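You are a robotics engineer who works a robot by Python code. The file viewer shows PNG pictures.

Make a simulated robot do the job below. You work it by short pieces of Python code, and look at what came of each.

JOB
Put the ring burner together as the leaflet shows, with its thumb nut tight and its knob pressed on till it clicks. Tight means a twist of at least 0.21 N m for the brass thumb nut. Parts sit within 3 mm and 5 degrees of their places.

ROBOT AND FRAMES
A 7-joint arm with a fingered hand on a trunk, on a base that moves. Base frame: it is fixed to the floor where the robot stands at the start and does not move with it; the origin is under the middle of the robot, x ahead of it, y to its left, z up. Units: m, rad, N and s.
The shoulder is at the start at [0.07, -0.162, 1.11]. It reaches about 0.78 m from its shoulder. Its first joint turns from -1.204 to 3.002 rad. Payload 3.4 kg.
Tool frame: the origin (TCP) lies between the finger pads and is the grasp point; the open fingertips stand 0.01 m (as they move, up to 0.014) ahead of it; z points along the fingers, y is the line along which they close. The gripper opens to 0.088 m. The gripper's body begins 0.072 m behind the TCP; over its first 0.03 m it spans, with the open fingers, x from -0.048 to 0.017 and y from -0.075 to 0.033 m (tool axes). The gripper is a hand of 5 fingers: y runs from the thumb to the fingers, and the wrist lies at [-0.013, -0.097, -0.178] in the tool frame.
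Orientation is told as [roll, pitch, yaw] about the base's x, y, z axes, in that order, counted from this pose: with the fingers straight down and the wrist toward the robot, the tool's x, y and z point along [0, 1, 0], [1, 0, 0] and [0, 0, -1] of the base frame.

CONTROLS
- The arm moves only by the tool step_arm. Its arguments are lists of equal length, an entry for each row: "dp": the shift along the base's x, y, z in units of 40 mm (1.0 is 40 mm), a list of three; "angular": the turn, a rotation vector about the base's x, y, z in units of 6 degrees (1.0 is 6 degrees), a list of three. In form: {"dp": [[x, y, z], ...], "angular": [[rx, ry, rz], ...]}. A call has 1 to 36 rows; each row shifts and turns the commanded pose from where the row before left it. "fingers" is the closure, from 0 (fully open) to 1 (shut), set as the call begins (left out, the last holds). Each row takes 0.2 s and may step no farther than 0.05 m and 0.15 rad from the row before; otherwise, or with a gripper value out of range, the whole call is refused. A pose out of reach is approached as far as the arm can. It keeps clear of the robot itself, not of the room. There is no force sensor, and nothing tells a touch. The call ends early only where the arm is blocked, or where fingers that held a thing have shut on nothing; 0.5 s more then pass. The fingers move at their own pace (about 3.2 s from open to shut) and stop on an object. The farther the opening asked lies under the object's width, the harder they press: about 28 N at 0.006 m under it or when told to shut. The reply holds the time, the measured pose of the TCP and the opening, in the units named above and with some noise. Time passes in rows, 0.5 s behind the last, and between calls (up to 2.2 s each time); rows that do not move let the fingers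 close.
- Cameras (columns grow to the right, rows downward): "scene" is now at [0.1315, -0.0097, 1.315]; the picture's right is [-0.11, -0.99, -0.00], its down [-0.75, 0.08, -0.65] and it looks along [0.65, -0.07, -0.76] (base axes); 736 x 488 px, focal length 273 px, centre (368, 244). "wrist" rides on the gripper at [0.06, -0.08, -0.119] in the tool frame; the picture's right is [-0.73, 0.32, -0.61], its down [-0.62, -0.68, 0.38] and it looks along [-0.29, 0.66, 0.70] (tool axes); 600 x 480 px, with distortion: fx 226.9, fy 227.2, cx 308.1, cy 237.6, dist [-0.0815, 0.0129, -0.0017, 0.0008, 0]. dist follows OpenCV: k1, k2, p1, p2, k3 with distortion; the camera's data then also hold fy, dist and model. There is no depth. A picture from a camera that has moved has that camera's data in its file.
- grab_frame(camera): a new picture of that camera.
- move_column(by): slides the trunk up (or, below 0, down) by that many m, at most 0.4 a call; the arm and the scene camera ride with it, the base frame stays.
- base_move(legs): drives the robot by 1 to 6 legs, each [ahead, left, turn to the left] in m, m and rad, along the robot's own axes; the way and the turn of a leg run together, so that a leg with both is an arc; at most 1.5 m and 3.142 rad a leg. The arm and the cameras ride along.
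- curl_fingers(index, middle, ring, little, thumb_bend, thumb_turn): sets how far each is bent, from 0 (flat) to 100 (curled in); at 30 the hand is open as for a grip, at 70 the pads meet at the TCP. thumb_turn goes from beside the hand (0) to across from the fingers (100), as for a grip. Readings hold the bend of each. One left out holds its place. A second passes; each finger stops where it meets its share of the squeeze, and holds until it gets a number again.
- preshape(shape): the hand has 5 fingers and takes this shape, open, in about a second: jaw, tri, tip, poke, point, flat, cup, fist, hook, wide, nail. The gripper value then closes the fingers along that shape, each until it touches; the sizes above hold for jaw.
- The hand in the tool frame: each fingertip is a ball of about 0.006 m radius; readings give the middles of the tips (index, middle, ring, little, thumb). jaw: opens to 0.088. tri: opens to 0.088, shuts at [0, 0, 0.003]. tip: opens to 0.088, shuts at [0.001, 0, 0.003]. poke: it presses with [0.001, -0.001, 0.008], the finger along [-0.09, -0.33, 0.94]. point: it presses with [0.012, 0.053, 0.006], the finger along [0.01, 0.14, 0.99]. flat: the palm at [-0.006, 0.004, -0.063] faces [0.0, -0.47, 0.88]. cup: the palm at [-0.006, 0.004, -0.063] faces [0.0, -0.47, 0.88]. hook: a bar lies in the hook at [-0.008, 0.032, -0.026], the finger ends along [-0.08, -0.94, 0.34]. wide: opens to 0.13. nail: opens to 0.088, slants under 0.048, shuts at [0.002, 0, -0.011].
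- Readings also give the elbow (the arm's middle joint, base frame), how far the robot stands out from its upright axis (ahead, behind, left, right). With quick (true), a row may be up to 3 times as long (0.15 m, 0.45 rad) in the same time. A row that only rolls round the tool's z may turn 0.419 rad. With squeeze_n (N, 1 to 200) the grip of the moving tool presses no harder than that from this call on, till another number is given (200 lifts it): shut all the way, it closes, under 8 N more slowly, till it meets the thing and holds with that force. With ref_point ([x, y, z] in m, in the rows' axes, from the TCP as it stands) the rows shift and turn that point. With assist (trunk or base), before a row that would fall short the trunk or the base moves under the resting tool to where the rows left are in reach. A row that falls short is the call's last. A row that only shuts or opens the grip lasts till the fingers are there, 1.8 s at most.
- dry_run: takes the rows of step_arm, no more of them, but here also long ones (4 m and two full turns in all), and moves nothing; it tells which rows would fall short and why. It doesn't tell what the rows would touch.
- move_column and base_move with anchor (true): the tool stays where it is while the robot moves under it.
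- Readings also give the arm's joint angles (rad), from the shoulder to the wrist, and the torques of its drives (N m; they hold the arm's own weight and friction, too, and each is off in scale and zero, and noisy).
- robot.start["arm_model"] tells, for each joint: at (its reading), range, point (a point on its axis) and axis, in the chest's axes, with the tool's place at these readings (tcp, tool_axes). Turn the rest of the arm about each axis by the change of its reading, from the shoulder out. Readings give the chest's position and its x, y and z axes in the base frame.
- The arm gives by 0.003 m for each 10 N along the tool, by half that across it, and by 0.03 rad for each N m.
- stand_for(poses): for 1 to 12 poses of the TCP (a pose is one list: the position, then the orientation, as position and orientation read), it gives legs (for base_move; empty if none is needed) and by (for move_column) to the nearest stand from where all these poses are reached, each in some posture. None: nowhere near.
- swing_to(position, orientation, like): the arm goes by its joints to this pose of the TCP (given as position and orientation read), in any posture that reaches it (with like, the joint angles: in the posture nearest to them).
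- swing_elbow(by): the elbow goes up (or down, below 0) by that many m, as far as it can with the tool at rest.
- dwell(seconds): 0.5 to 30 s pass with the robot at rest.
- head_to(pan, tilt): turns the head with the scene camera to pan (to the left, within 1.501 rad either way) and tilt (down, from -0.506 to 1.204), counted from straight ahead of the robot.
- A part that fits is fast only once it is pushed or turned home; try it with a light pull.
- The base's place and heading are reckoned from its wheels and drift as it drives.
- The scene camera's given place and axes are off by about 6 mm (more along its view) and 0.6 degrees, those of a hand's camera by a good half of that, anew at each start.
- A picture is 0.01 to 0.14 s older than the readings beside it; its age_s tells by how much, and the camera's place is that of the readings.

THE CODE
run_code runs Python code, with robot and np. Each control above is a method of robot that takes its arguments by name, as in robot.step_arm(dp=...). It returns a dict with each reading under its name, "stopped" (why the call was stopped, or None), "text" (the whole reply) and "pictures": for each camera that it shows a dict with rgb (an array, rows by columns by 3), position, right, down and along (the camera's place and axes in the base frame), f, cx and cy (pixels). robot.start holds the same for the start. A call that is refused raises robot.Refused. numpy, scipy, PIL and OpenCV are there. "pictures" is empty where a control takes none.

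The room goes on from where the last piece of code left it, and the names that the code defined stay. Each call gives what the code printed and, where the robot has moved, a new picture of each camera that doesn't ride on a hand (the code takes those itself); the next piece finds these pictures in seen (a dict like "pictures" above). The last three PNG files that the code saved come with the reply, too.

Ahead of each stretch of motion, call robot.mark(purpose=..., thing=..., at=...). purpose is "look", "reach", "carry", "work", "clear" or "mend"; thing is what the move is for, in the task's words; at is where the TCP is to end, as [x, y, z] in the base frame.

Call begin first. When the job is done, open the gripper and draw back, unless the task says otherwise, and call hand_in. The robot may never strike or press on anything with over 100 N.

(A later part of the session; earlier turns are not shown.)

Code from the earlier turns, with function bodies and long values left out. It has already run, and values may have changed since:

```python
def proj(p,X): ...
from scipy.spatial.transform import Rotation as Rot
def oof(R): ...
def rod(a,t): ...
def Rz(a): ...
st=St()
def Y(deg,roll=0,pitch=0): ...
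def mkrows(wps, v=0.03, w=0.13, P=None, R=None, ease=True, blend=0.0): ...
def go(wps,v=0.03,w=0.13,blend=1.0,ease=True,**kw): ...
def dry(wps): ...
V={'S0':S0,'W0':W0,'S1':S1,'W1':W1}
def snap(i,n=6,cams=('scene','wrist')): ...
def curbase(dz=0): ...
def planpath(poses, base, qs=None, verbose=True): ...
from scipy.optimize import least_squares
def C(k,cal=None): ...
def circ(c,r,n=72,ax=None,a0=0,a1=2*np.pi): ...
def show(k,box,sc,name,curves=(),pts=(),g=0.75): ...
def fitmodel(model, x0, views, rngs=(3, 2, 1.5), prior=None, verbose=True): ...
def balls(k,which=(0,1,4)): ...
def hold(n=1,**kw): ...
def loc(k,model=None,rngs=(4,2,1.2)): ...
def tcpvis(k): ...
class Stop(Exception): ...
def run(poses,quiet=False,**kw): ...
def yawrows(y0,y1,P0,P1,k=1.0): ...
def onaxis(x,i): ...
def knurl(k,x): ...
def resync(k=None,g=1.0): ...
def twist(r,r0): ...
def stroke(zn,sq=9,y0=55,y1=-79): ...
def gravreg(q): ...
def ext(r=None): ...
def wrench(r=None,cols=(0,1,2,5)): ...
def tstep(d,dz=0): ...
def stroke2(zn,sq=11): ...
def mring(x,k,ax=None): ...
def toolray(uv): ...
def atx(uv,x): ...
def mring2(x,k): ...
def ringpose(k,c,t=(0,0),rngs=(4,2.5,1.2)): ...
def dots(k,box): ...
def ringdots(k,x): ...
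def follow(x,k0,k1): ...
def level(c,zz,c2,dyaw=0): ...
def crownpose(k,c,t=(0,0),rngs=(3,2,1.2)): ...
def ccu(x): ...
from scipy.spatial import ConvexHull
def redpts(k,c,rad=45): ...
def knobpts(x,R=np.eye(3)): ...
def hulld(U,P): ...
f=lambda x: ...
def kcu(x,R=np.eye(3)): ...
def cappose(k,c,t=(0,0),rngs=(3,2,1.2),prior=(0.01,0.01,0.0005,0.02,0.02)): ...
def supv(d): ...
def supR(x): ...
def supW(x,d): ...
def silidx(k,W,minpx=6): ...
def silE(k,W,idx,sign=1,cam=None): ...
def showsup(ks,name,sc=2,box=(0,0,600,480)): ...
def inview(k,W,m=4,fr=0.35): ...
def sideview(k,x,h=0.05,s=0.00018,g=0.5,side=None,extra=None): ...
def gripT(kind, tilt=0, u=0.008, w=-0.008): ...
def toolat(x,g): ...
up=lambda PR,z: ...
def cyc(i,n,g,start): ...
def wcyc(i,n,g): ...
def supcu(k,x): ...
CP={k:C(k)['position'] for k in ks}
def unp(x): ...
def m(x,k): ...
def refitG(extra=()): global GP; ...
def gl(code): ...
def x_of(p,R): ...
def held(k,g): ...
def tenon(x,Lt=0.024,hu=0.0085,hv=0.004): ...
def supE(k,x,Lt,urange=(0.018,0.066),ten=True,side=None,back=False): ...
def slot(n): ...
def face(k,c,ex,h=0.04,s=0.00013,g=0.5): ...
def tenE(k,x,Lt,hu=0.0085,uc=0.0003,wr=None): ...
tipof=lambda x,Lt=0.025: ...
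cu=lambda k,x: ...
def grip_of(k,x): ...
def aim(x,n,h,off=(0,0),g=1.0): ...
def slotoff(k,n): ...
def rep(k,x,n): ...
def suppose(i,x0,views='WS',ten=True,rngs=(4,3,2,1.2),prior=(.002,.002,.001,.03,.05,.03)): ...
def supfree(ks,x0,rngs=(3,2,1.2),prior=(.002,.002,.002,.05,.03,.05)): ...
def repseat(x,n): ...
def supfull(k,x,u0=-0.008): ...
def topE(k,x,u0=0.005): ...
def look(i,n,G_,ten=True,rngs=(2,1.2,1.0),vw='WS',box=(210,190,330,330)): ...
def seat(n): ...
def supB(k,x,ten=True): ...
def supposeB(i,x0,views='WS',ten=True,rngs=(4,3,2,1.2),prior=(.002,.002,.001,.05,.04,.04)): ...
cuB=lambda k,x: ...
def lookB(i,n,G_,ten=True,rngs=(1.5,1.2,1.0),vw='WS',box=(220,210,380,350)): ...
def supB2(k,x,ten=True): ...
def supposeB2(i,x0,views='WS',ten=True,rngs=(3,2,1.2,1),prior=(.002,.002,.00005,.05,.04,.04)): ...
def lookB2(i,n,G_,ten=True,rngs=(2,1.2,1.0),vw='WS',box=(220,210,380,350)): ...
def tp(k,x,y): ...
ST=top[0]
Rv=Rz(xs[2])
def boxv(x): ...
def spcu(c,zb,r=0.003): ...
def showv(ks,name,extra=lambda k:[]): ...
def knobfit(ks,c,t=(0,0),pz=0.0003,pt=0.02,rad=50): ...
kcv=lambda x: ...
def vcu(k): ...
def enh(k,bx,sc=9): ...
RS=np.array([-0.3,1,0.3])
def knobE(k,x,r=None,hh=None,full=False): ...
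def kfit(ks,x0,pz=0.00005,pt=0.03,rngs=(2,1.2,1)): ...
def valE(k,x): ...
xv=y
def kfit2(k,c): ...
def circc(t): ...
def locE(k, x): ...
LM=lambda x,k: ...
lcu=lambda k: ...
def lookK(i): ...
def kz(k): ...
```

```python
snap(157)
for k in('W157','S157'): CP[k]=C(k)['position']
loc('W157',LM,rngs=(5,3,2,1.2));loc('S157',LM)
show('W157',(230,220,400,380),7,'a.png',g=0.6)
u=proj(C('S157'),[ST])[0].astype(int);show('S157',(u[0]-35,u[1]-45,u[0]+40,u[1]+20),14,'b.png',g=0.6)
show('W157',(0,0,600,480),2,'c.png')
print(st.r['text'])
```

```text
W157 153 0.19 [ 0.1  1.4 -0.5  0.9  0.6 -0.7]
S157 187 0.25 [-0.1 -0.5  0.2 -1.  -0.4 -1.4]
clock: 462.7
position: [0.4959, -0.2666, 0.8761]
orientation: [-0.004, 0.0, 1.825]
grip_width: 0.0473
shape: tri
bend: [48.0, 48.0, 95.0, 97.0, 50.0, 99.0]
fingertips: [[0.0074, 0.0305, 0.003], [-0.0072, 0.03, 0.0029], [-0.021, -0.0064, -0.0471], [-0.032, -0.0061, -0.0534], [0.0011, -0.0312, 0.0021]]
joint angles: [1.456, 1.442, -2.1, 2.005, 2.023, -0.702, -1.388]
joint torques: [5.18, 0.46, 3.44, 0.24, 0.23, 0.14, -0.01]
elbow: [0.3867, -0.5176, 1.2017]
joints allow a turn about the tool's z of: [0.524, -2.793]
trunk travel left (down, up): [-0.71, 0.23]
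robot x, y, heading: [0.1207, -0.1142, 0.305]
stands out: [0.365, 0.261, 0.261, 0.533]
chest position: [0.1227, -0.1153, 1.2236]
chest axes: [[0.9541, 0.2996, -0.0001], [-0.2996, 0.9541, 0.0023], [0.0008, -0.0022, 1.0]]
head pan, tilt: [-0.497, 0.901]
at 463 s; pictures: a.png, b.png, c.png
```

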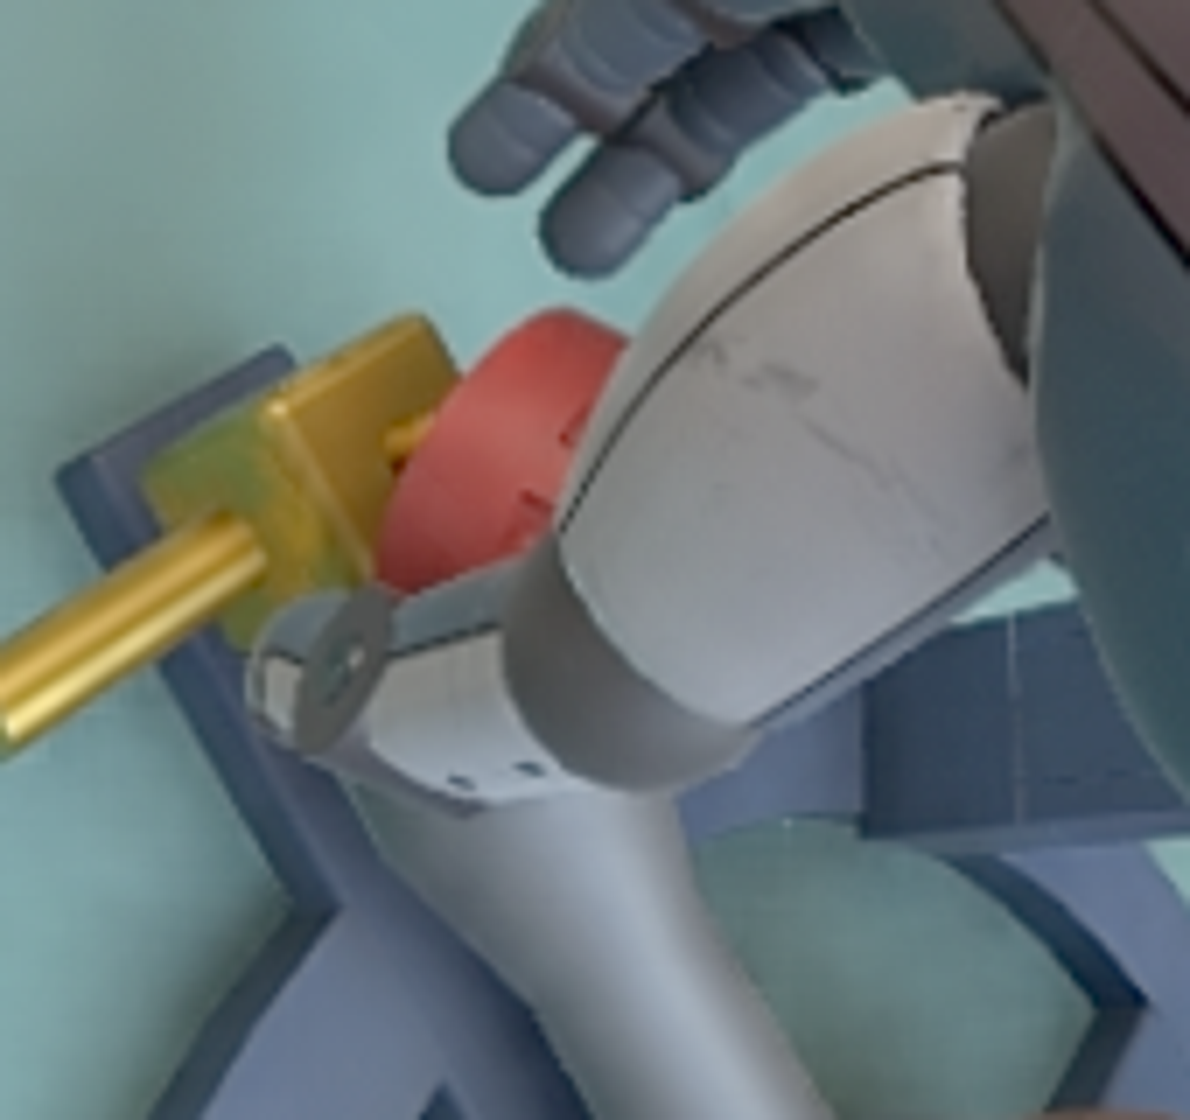

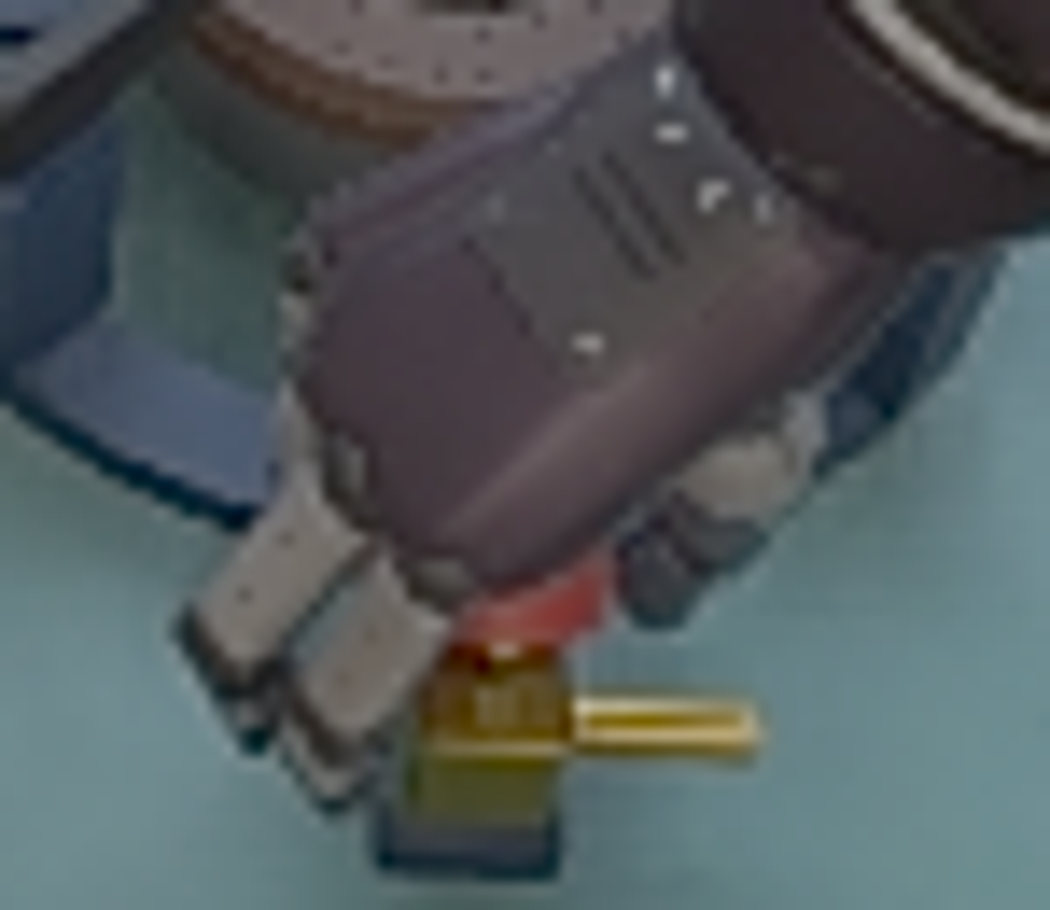

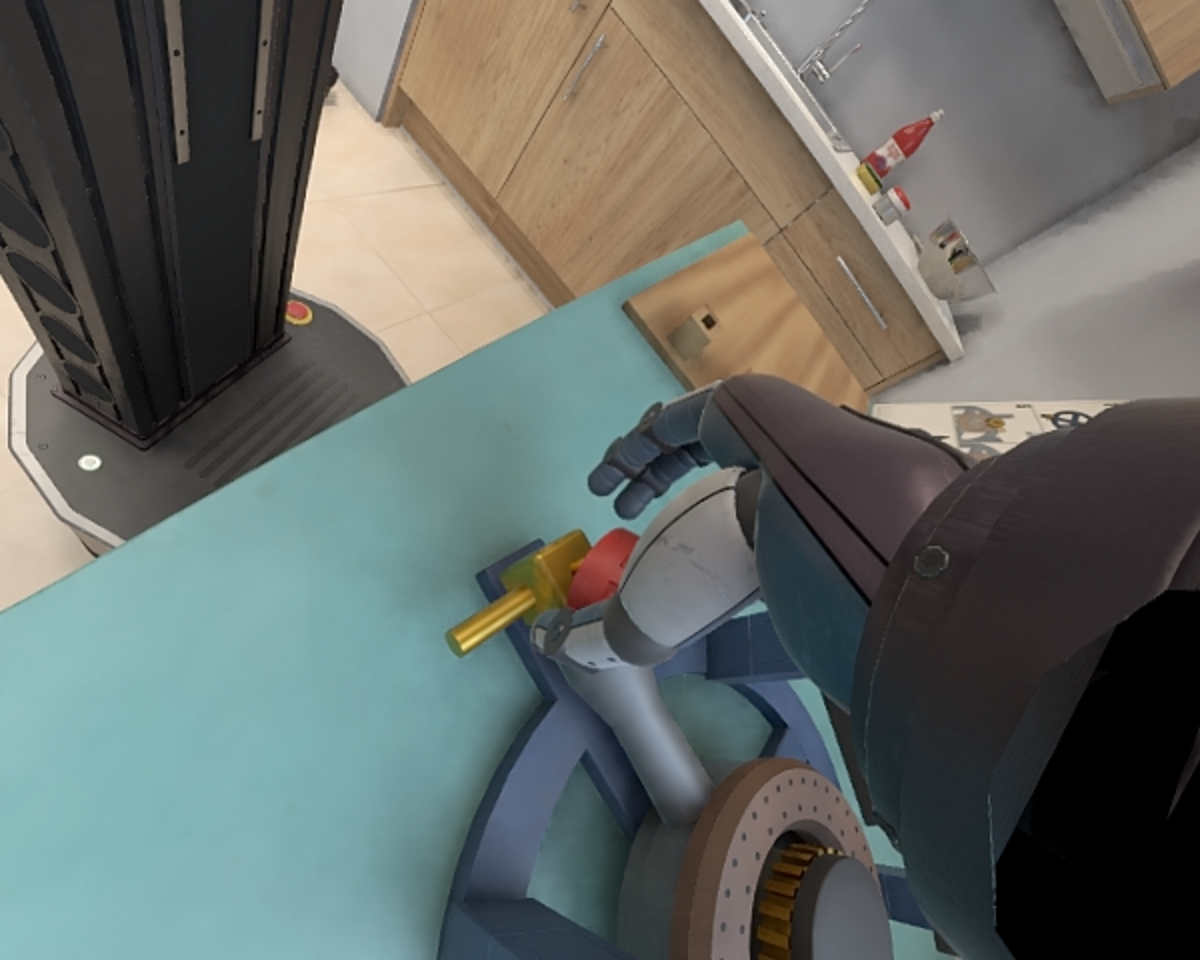

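```python
bxw=(230,220);w2=lambda p:(np.array(p,float)+0.5)/7-0.5+bxw
bxs=(u[0]-35,u[1]-45);s2=lambda p:(np.array(p,float)+0.5)/14-0.5+bxs
PW=w2([(376,572),(379,535),(388,503),(402,470),(420,437),(440,405),(466,374),(495,342),(525,319),(555,309),(580,315),(605,327),(628,339)])
PS=s2([(470,652),(510,648),(560,642),(590,630),(608,612),(612,580),(611,555)])
def kpose(x): Rk=Rv@Rot.from_rotvec([x[3],x[4],0]).as_matrix();return x[:3]+0.0195*Rk[:,2],Rk   # x: bottom centre, tilt in stand frame
def kpts(x): c,Rk=kpose(x);return np.vstack([circ(c,0.0157,60,Rk),circ(c-0.003*Rk[:,2],0.0187,60,Rk),circ(x[:3]+0.0004*Rk[:,2],0.0187,90,Rk)])
TIP=np.r_[xv[:2],0.8752]
def ff(x,wt):
    c,Rk=kpose(x);n=Rk[:,2];d=(x[:3]-TIP)@n-0.0022*np.hypot(*n[:2])
    return np.r_[hulld(proj(C('W157'),kpts(x)),PW),0.7*hulld(proj(C('S157'),kpts(x)),PS),wt*d/0.001]
for wt in (0,1):
    r_=least_squares(ff,np.r_[TIP+Rv@[0.013,0,-0.005],0,0.4],args=(wt,),x_scale=[.001]*3+[.05]*2);xt=r_.x;c,Rk=kpose(xt)
    print(Rv.T@(xt[:3]-TIP),np.degrees(xt[3:]),np.round(r_.fun,1),'tip dist',ff(xt,1)[-1],'lowest',kpts(xt)[kpts(xt)[:,2].argmin()],Rv.T@(kpts(xt)[kpts(xt)[:,2].argmin()]-TIP))
show('W157',(230,220,400,380),7,'a.png',[kpts(xt)]+balls('W157'),g=0.6)
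show('S157',(u[0]-35,u[1]-45,u[0]+40,u[1]+20),14,'b.png',[kpts(xt)],g=0.6)
P,R=tcpvis('W157');K_=(kpts(xt)-P)@R;print('knob in tool: centre',R.T@((xt[:3]+c)/2-P),'axis',R.T@Rk[:,2],K_.min(0),K_.max(0))
```

```text
[ 0.006   0.0009 -0.004 ] [-2.8642 45.5191] [-0.3  0.1  0.2  0.2  0.  -0.  -0.3 -0.1  0.1  0.1  0.   0.  -0.1  0.3
  0.1 -0.  -0.2 -0.   0.2  0.1 -0. ] tip dist -0.08469810453818759 lowest [ 0.5182 -0.2719  0.8581] [ 0.0193  0.0019 -0.0171]
[ 0.006   0.0009 -0.004 ] [-2.7693 45.4099] [-0.3  0.2  0.2  0.2 -0.  -0.  -0.3 -0.1  0.1  0.1 -0.   0.  -0.1  0.4
  0.1 -0.  -0.2 -0.   0.1  0.1 -0. ] tip dist -0.029225636216170584 lowest [ 0.5183 -0.2719  0.8582] [ 0.0194  0.0019 -0.017 ]
knob in tool: centre [-0.0139 -0.0076 -0.0026] axis [-0.6534 -0.2915 -0.6988] [-0.0325 -0.0275 -0.0207] [0.0063 0.013  0.0173]
at 463 s; pictures: a.png, b.png
```

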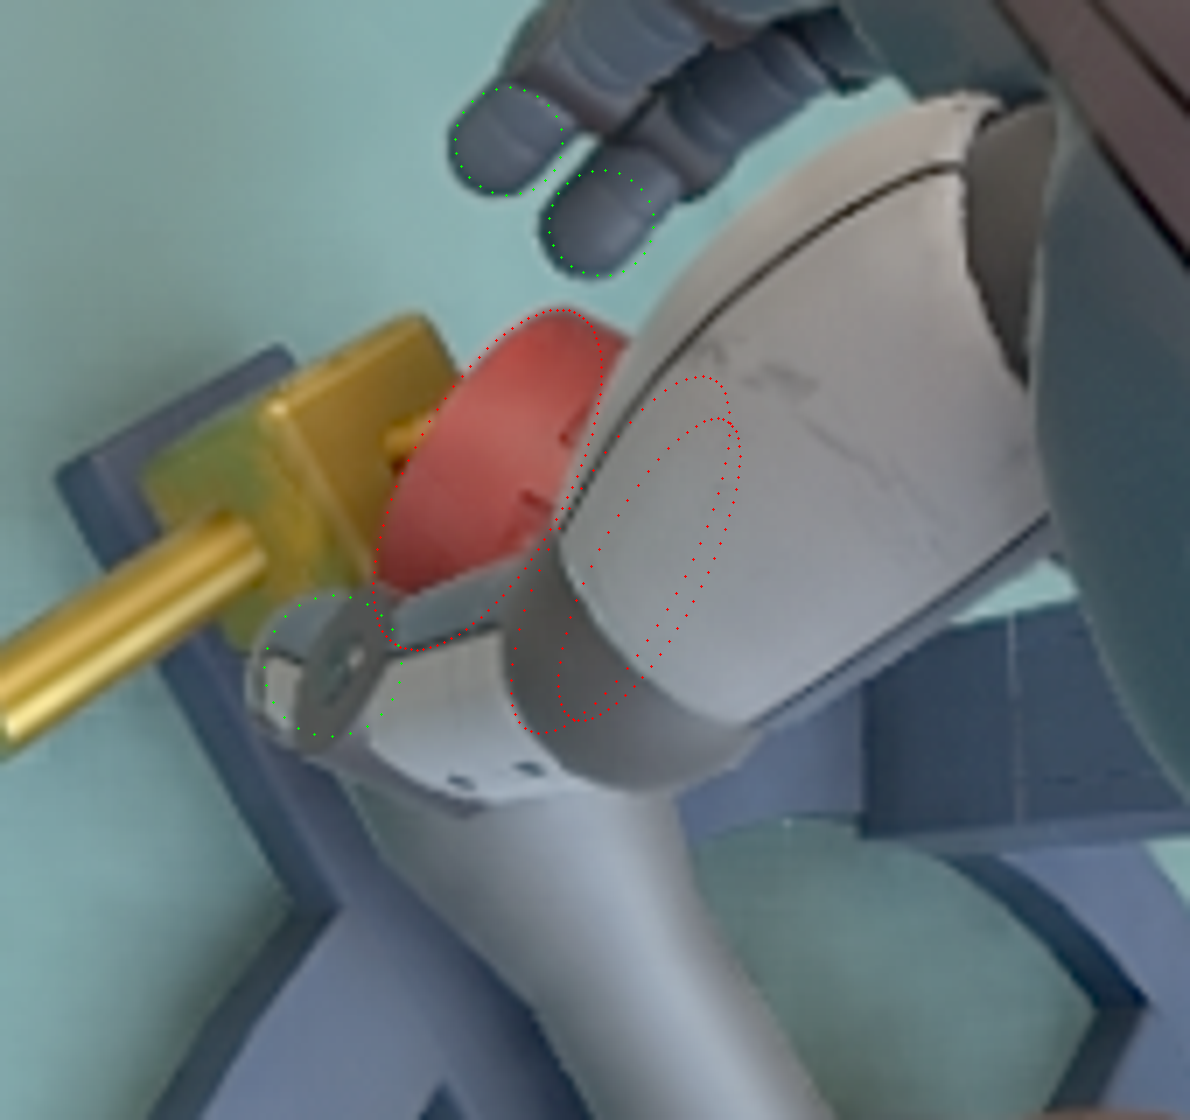

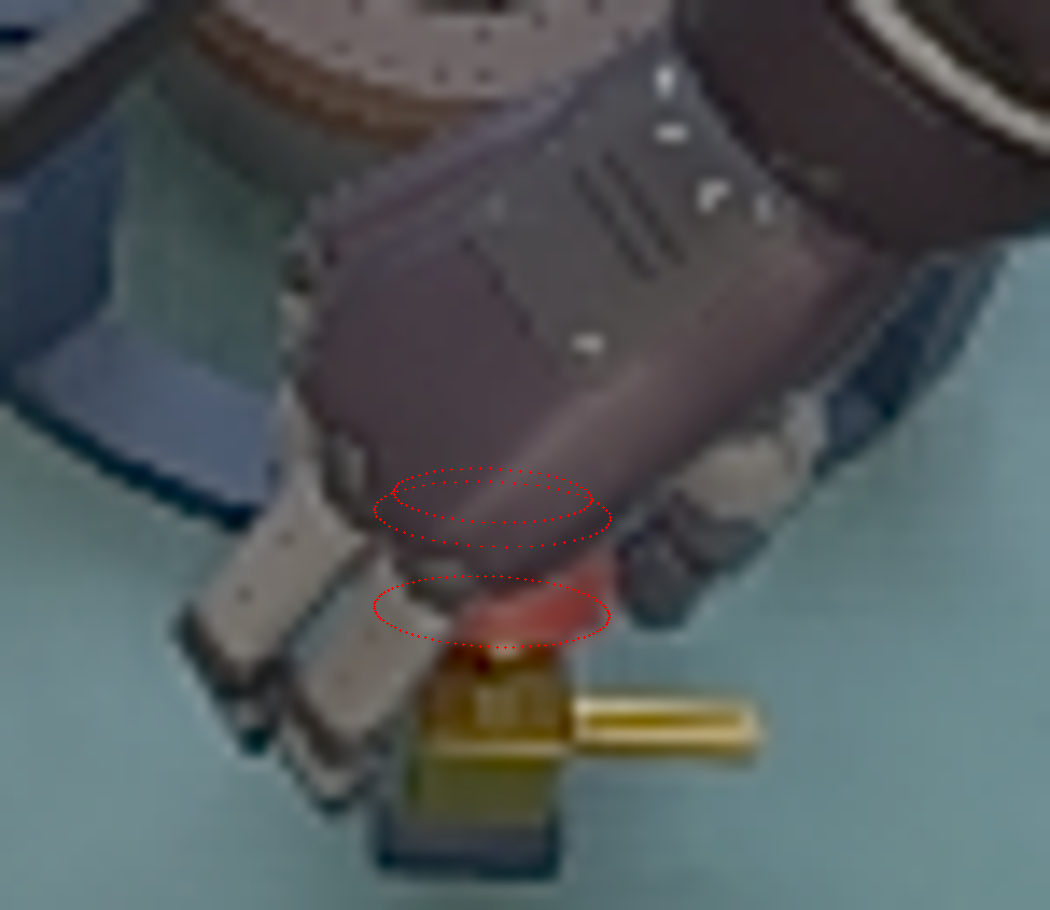

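```python
c,Rk=kpose(xt);ax=Rk[:,2];cen=xt[:3]+0.0098*ax
ty=np.cross([0,0,1.],ax);ty/=np.linalg.norm(ty);print('pinch direction',np.degrees(np.arctan2(ty[1],ty[0])))
def gpose(tl,cen=cen,ty=ty):
    Rg=rod(ty,np.radians(tl))@Y(np.degrees(np.arctan2(ty[1],ty[0])));return cen-Rg@[0,-0.001,0.003],Rg
Pg,Rg=gpose(24);print(Pg,np.degrees(oof(Rg)))
def cyld(p):
    d=p-xt[:3];h=d@ax;r=np.linalg.norm(d-np.outer(h,ax),axis=1);return np.hypot(np.maximum(r-0.0187,0),np.maximum(np.maximum(-h,h-0.02),0))
def handpts(o):
    L=lambda a,b:np.linspace(a,b,6)
    return np.vstack([L([0,-o-.006,.002],[0,-o-.018,-.03]),L([.0075,o+.006,.003],[.0075,o+.016,-.03]),L([-.0075,o+.006,.003],[-.0075,o+.016,-.03]),L([-.021,.02,-.027],[-.021,-.006,-.047]),L([-.04,.02,-.03],[-.031,-.006,-.053]),L([-.021,.02,-.027],[-.021,.0,-.03])])
resync('W157')
for p_,R_ in mkrows([(Pg,Rg)],v=0.004,w=0.07):
    W_=p_+handpts(0.032)@R_.T;body=p_+np.array([[-.048,-.075,-.072],[-.048,.033,-.072]])@R_.T
    print(np.round(cyld(W_).min()-0.007,4),np.round(W_[:,2].min()-0.007,3),np.round(body[:,2].min(),3),end=' | ')
ang=np.arccos(ax[2]);Rl=rod(ty,-ang)@Rg
for dy in (0,25):
    R3=Rz(np.radians(dy))@Rl
    dry([(Pg,Rg),(Pg+[0,0,0.03],None),(np.r_[xv[:2],0.92],R3),(np.r_[xv[:2],0.875],None)])
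    print(planpath(mkrows([(Pg,Rg),(Pg+[0,0,0.03],None),(np.r_[xv[:2],0.92],R3),(np.r_[xv[:2],0.875],None)],ease=False),curbase(),np.array(st.r['joint angles']))[1])
```

```text
pinch direction 80.37819648005265
[ 0.5133 -0.2703  0.8808] [24.      0.     80.3782]
0.0039 0.866 0.946 | 0.0052 0.866 0.944 | 0.0066 0.867 0.942 | 0.0084 0.867 0.939 | 0.0101 0.868 0.937 | 0.0107 0.868 0.935 | 0.011 0.868 0.932 | 0.0112 0.868 0.93 | 0.0113 0.868 0.928 | 0.0113 0.868 0.927 | every row is in reach
fingertips at the last pose, as now bent (base frame): [[0.498, -0.239, 0.869], [0.512, -0.242, 0.875], [0.501, -0.276, 0.927], [0.507, -0.278, 0.936], [0.494, -0.3, 0.873]]
0.12
every row is in reach
fingertips at the last pose, as now bent (base frame): [[0.486, -0.242, 0.869], [0.499, -0.239, 0.875], [0.503, -0.275, 0.927], [0.51, -0.274, 0.936], [0.507, -0.3, 0.873]]
0.28
at 463 s; pictures: scene
```

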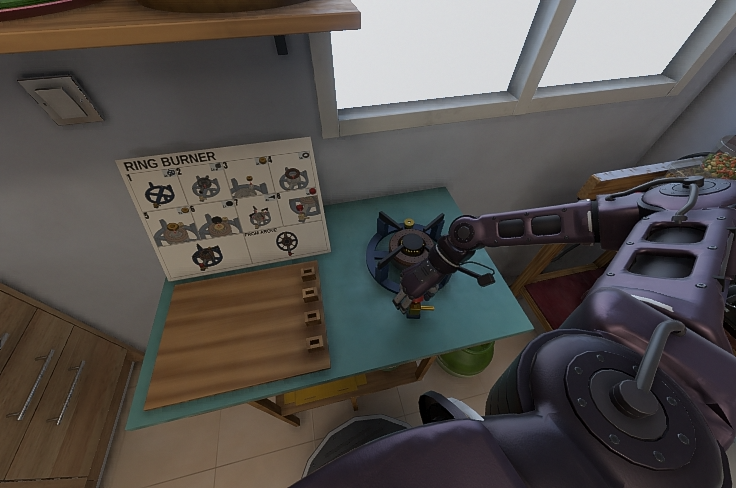

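```python
robot.mark(purpose='mend',thing='red knob',at=[float(v) for v in Pg])
run([(st.P.copy(),st.R.copy())]*2+mkrows([(Pg,Rg)],v=0.004,w=0.06),fingers=0.3)
snap(158)
for k in('W158','S158'): CP[k]=C(k)['position']
loc('W158',LM,rngs=(5,3,2,1.2));loc('S158',LM);print(tcpvis('W158')[0],st.P,wrench(),st.r['fingertips'])
show('W158',(210,210,380,370),7,'a.png',[kpts(xt)]+balls('W158')+lcu('W158'),g=0.6)
show('S158',(u[0]-35,u[1]-45,u[0]+40,u[1]+20),14,'b.png',[kpts(xt)],g=0.6)
```

```text
t 466.1 P [0.5119, -0.2703, 0.8799] err mm [-1.4 -0.  -0.9] ori [24.1  0.3 79.9] w 0.0602 stop None
W158 139 0.17 [ 0.7  0.2  0.1 -1.   0.4 -2.7]
S158 212 0.37 [ 0.8 -0.1  0.3 -0.3 -1.3  1.3]
[ 0.5144 -0.2703  0.8808] [ 0.5133 -0.2703  0.8808] [0.61 0.06 0.3  0.06] [[0.0079, 0.0364, 0.0028], [-0.0072, 0.0365, 0.0032], [-0.021, -0.0064, -0.0471], [-0.0306, -0.007, -0.0521], [0.0004, -0.0384, 0.0022]]
at 466 s; pictures: scene, a.png, b.png
```

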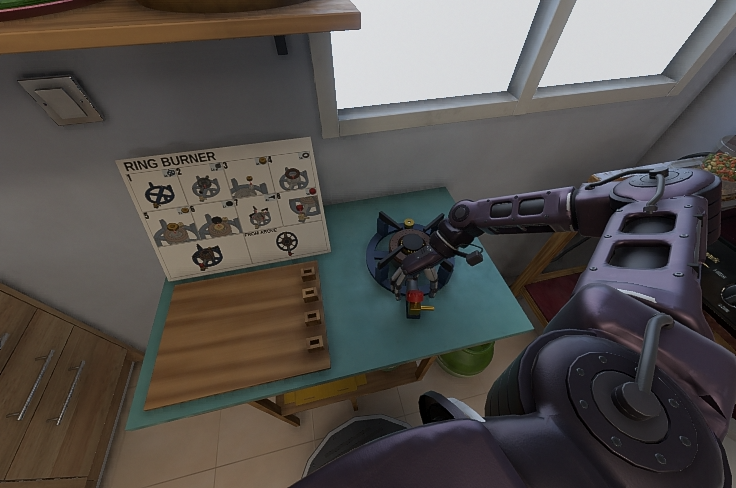

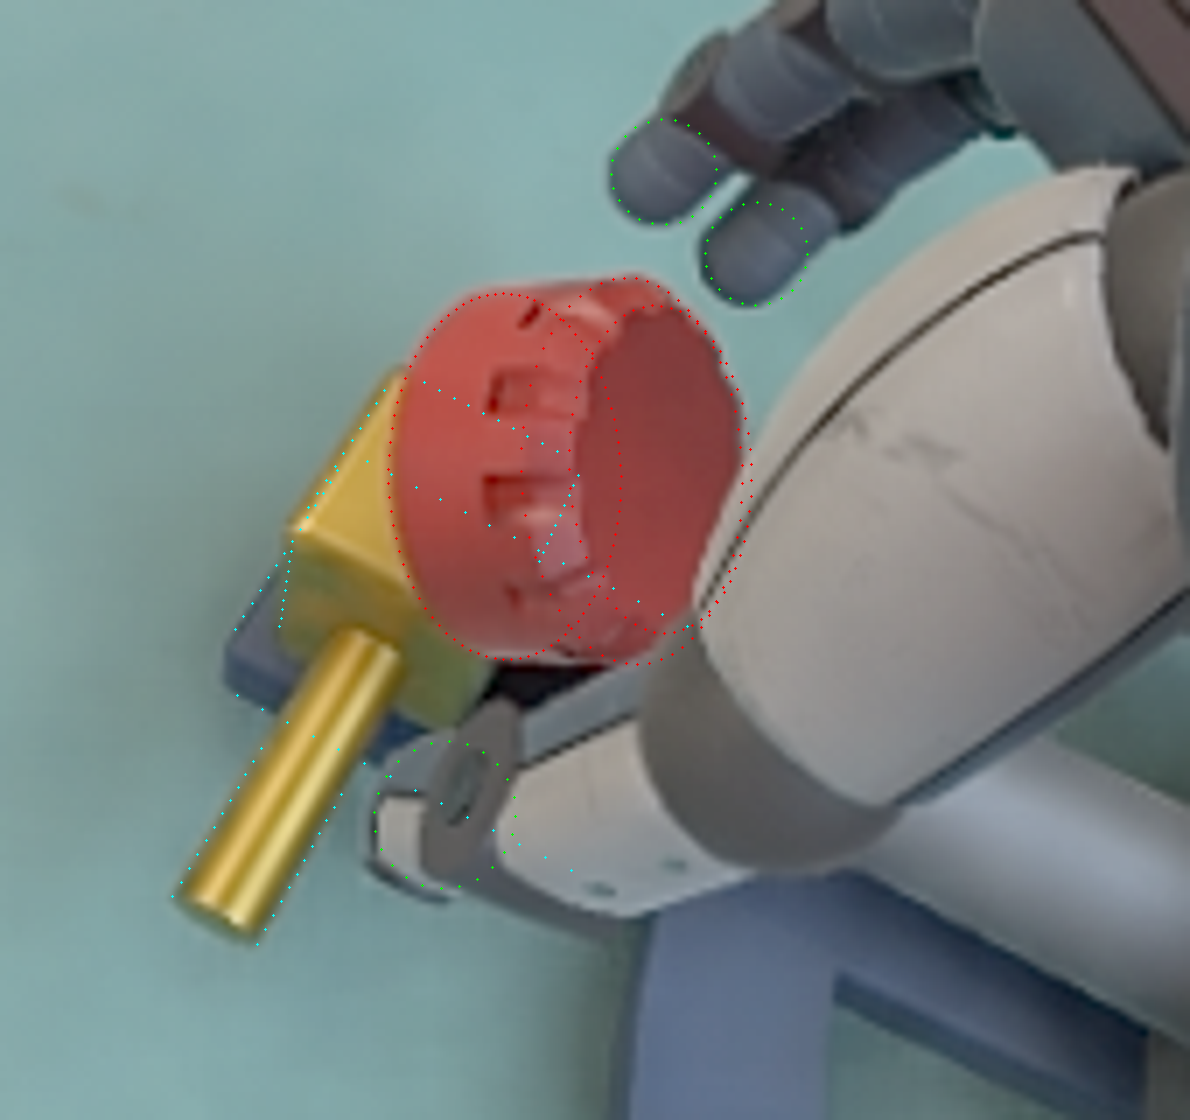

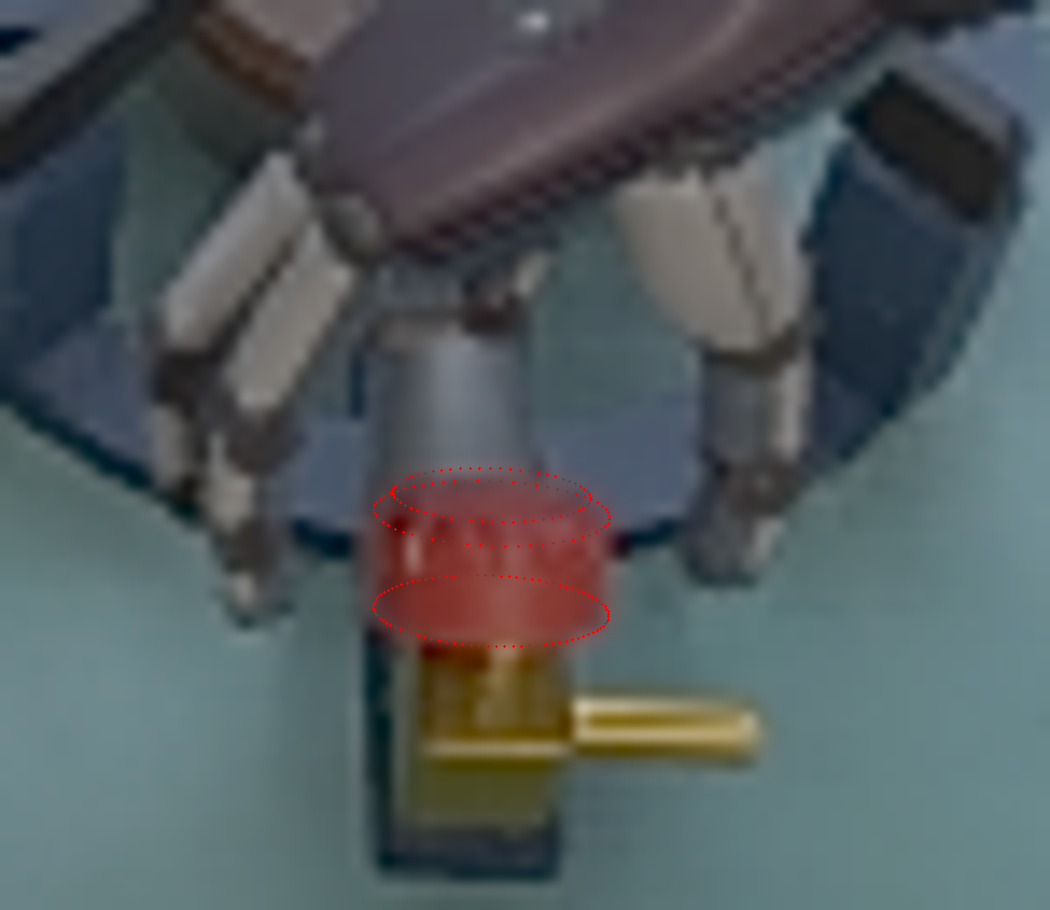

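```python
def ksil(k,x,idx=None):
    W_=kpts(x)
    if idx is None:
        U=proj(C(k),W_);return ConvexHull(U).vertices
    X=[]
    for a_,b_ in zip(idx,np.roll(idx,-1)):
        n_=NSEG[(k,a_)];X+=[W_[a_]+(W_[b_]-W_[a_])*t for t in np.arange(n_)/n_]
    X=np.array(X);o=X-W_.mean(0);return [(X,X+0.05*o,RS)]
NSEG={}
def kfull(ks,x0,prior=(.002,.002,.002,.1,.1),rngs=((3,2),(1.2,1))):
    x=x0.copy()
    for rg in rngs:
        I={k:ksil(k,x) for k in ks};W_=kpts(x)
        for k in ks:
            for a_,b_ in zip(I[k],np.roll(I[k],-1)): NSEG[(k,a_)]=max(1,int(np.linalg.norm(W_[a_]-W_[b_])/0.0015))
        x=fitmodel(lambda x,k:ksil(k,x,I[k]),x,ks,rngs=rg,prior=prior)
    return x
xt2=kfull(['W158','S158','W157'],xt);print(xt2-xt)
c,Rk=kpose(xt2);cen=xt2[:3]+0.0095*Rk[:,2];P,R=tcpvis('W158');print('centre in tool',R.T@(cen-P))
dP=cen-R@[0,-0.001,0.003]-P;print(dP)
run([(st.P+0.8*dP,st.R.copy())]*6,fingers=1,squeeze_n=7.5)
snap(159)
for k in('W159','S159'): CP[k]=C(k)['position']
loc('W159',LM,rngs=(5,3,2,1.2));loc('S159',LM);print(tcpvis('W159')[0],st.P,wrench(),st.r['fingertips'])
show('W159',(210,210,380,370),7,'a.png',[kpts(xt2)]+balls('W159'),g=0.6)
show('S159',(u[0]-35,u[1]-45,u[0]+40,u[1]+20),14,'b.png',[kpts(xt2)],g=0.6)
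```

```text
{'W158': (78, 0.21), 'S158': (61, 0.38), 'W157': (26, 0.43)}
{'W158': (77, 0.2), 'S158': (59, 0.21), 'W157': (28, 0.23)}
[-0.0005  0.0009 -0.0004  0.0084  0.0491]
centre in tool [ 0.0011 -0.0005  0.0045]
[-0.0015  0.0008 -0.0009]
t 467.8 P [0.5128, -0.2704, 0.8793] err mm [ 0.7 -0.8 -0.8] ori [23.9  0.4 79.9] w 0.0313 stop None
W159 156 0.18 [ 0.2 -0.2  0.6  0.4 -0.3 -0.5]
S159 227 0.38 [ 0.8 -0.1  0.  -0.3 -1.4  0.9]
[ 0.5132 -0.2706  0.8797] [ 0.5121 -0.2696  0.8801] [ 0.06 -0.42  0.76 -0.03] [[0.0065, 0.0214, 0.0028], [-0.0068, 0.0212, 0.0028], [-0.0216, -0.0068, -0.0491], [-0.0301, -0.0067, -0.0543], [0.0, -0.0227, 0.0026]]
at 468 s; pictures: scene, a.png, b.png
```

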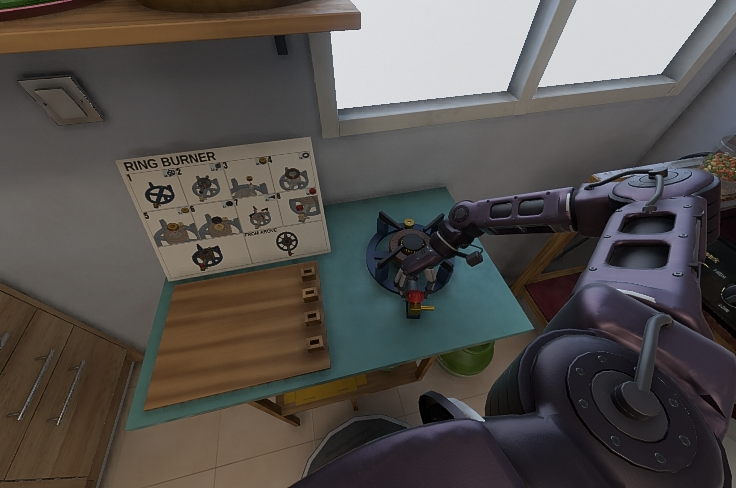

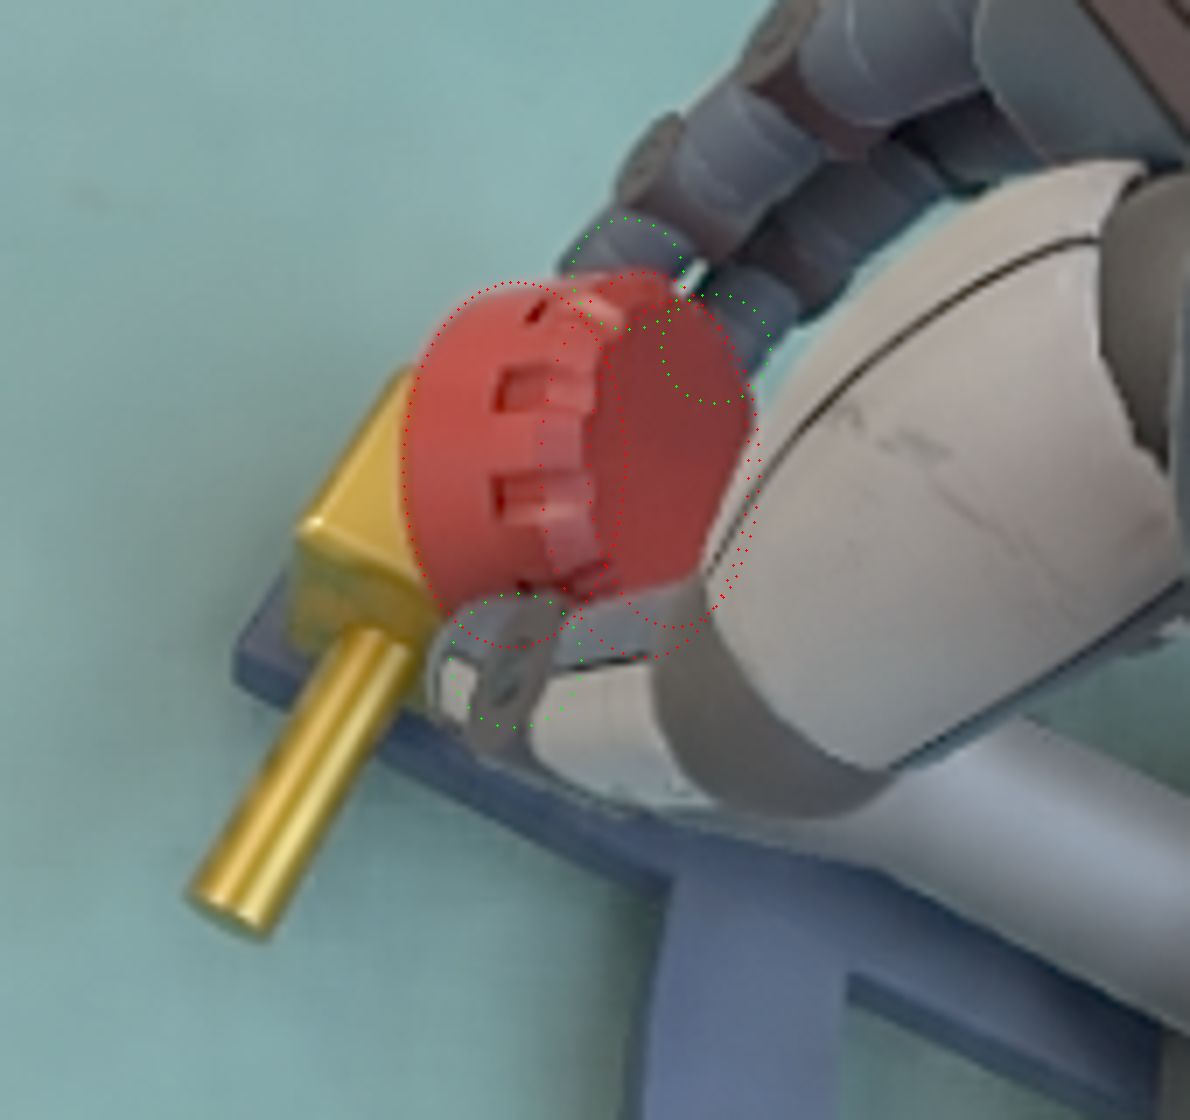

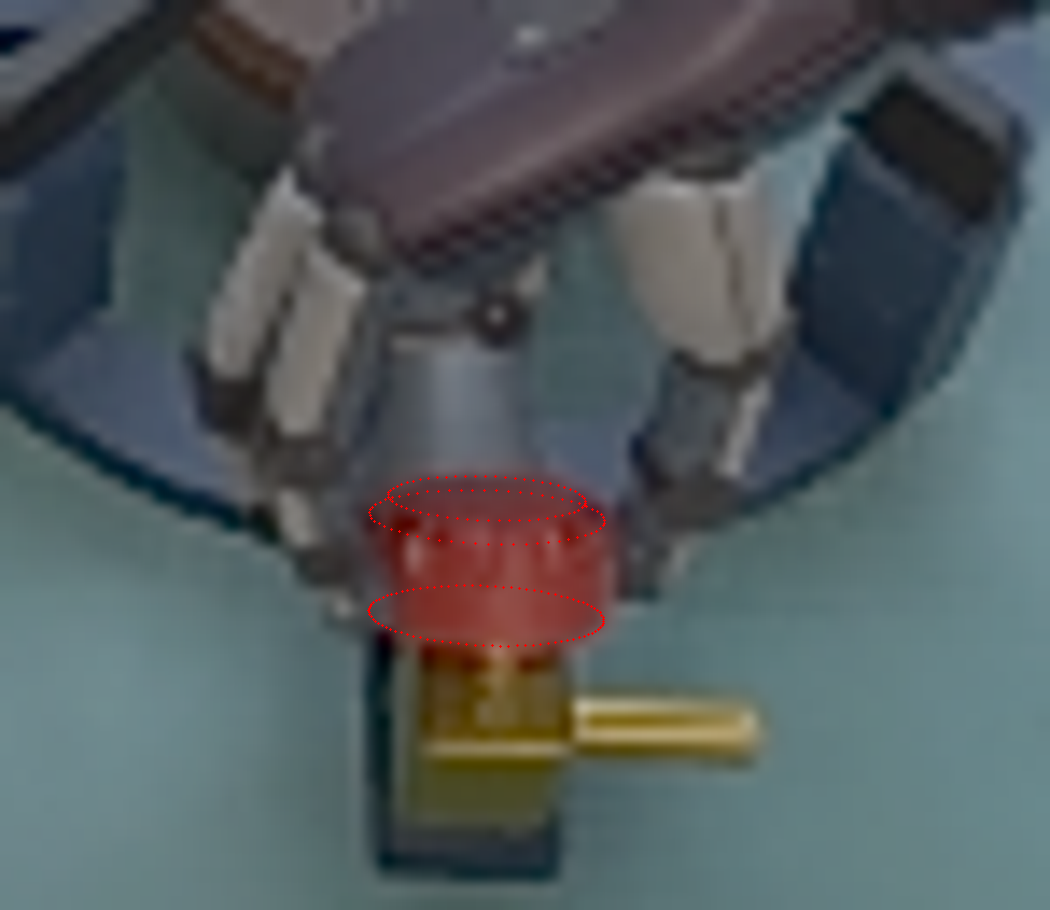

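```python
import inspect
print(st.P, st.R)
print({k:v for k,v in st.r.items() if k not in('pictures','text')})
c,Rk=kpose(xt2); print(c,Rk,xt2)
```

```text
[ 0.5121 -0.2696  0.8801] [[-0.9007  0.1671 -0.401 ]
 [ 0.1527  0.9859  0.068 ]
 [ 0.4067 -0.     -0.9135]]
{'stopped': None, 'clock': 467.8, 'position': [0.5128, -0.2704, 0.8793], 'orientation': [0.418, 0.007, 1.394], 'grip_width': 0.0313, 'shape': 'tri', 'bend': [57.0, 56.0, 97.0, 98.0, 55.0, 100.0], 'fingertips': [[0.0065, 0.0214, 0.0028], [-0.0068, 0.0212, 0.0028], [-0.0216, -0.0068, -0.0491], [-0.0301, -0.0067, -0.0543], [0.0, -0.0227, 0.0026]], 'joint angles': [1.47, 1.347, -2.136, 1.756, 2.382, -0.822, -1.136], 'joint torques': [6.14, 0.22, 3.72, -0.22, 0.31, -0.02, -0.05], 'elbow': [0.4117, -0.4996, 1.1993], "joints allow a turn about the tool's z of": [0.524, -1.047], 'trunk travel left (down, up)': [-0.71, 0.23], 'robot x, y, heading': [0.1207, -0.1142, 0.305], 'stands out': [0.403, 0.261, 0.261, 0.524], 'chest position': [0.123, -0.1153, 1.2237], 'chest axes': [[0.9541, 0.2996, -0.0002], [-0.2996, 0.9541, 0.0024], [0.0009, -0.0022, 1.0]], 'head pan, tilt': [-0.497, 0.901]}
[ 0.5188 -0.2716  0.8838] [[ 0.6453  0.2113  0.7341]
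 [-0.1666  0.9768 -0.1347]
 [-0.7455 -0.0354  0.6655]] [ 0.5045 -0.269   0.8708 -0.0399  0.8417]
at 468 s; pictures: none, as the robot has not moved
```

```python
snap(160)
for k in('W160','S160'): CP[k]=C(k)['position']
loc('W160',LM,rngs=(5,3,2,1.2));loc('S160',LM)
print(tcpvis('W160')[0])
show('W160',(0,0,600,480),2,'a.png',[kpts(xt2)]+lcu('W160'))
show('S160',(0,0,736,488),2,'b.png')
print(list(V.keys()))
c,Rk=kpose(xt2);ax=Rk[:,2];rv=np.cross(ax,[0,0,1]);ang=np.arccos(ax[2]);rv/=np.linalg.norm(rv)
Dl=rod(rv,ang);print(rv,np.degrees(ang),Dl@ax, Dl@st.R)
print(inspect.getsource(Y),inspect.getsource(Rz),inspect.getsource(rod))
```

```text
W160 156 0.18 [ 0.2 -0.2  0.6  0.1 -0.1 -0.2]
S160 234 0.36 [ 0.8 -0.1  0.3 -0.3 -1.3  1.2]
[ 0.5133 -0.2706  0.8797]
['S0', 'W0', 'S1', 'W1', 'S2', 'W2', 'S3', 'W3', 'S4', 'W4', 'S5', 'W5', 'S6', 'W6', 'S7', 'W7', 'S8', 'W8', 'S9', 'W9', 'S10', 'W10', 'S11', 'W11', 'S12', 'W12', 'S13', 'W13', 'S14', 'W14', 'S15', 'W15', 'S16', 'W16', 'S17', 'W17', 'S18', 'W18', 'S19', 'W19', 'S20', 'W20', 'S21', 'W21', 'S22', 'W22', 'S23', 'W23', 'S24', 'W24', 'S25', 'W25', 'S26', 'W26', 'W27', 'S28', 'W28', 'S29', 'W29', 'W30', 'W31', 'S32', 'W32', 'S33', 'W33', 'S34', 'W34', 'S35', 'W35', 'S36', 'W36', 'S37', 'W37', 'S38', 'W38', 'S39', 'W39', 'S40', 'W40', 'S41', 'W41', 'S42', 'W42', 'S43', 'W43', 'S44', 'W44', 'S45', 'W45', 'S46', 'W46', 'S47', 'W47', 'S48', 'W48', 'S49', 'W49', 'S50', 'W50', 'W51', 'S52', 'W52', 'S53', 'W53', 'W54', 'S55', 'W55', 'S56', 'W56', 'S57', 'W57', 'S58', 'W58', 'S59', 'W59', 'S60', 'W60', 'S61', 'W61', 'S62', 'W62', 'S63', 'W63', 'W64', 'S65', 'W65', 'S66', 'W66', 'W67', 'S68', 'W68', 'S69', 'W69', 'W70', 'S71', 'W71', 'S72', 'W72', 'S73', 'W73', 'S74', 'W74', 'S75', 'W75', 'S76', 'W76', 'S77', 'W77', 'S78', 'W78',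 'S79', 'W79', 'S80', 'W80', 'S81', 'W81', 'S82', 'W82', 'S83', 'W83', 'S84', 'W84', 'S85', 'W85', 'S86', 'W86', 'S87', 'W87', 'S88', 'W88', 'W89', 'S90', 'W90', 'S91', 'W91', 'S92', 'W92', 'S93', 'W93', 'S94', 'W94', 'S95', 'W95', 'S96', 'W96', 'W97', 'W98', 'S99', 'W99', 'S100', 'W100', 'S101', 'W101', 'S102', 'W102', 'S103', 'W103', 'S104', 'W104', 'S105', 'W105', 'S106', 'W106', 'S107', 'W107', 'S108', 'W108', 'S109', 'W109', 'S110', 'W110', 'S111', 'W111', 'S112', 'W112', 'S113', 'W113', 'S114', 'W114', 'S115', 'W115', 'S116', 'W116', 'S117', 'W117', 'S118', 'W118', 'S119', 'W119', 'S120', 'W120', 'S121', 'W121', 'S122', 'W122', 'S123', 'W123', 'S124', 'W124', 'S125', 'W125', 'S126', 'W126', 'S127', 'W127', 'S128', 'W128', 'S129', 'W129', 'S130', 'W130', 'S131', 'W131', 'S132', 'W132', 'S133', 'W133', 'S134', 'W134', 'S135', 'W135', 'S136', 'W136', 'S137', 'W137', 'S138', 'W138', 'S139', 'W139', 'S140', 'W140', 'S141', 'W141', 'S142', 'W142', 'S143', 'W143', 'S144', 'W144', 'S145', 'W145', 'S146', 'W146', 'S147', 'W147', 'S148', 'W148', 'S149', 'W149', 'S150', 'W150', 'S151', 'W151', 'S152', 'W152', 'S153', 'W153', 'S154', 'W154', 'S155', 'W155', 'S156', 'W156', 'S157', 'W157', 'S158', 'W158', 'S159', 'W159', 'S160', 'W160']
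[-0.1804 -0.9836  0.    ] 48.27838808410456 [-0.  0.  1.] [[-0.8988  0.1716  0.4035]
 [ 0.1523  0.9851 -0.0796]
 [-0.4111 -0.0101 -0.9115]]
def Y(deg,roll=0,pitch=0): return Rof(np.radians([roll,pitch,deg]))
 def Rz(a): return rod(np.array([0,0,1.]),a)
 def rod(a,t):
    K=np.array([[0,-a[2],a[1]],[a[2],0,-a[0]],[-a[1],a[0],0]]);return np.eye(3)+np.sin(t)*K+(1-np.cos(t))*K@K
at 468 s; pictures: a.png, b.png
```

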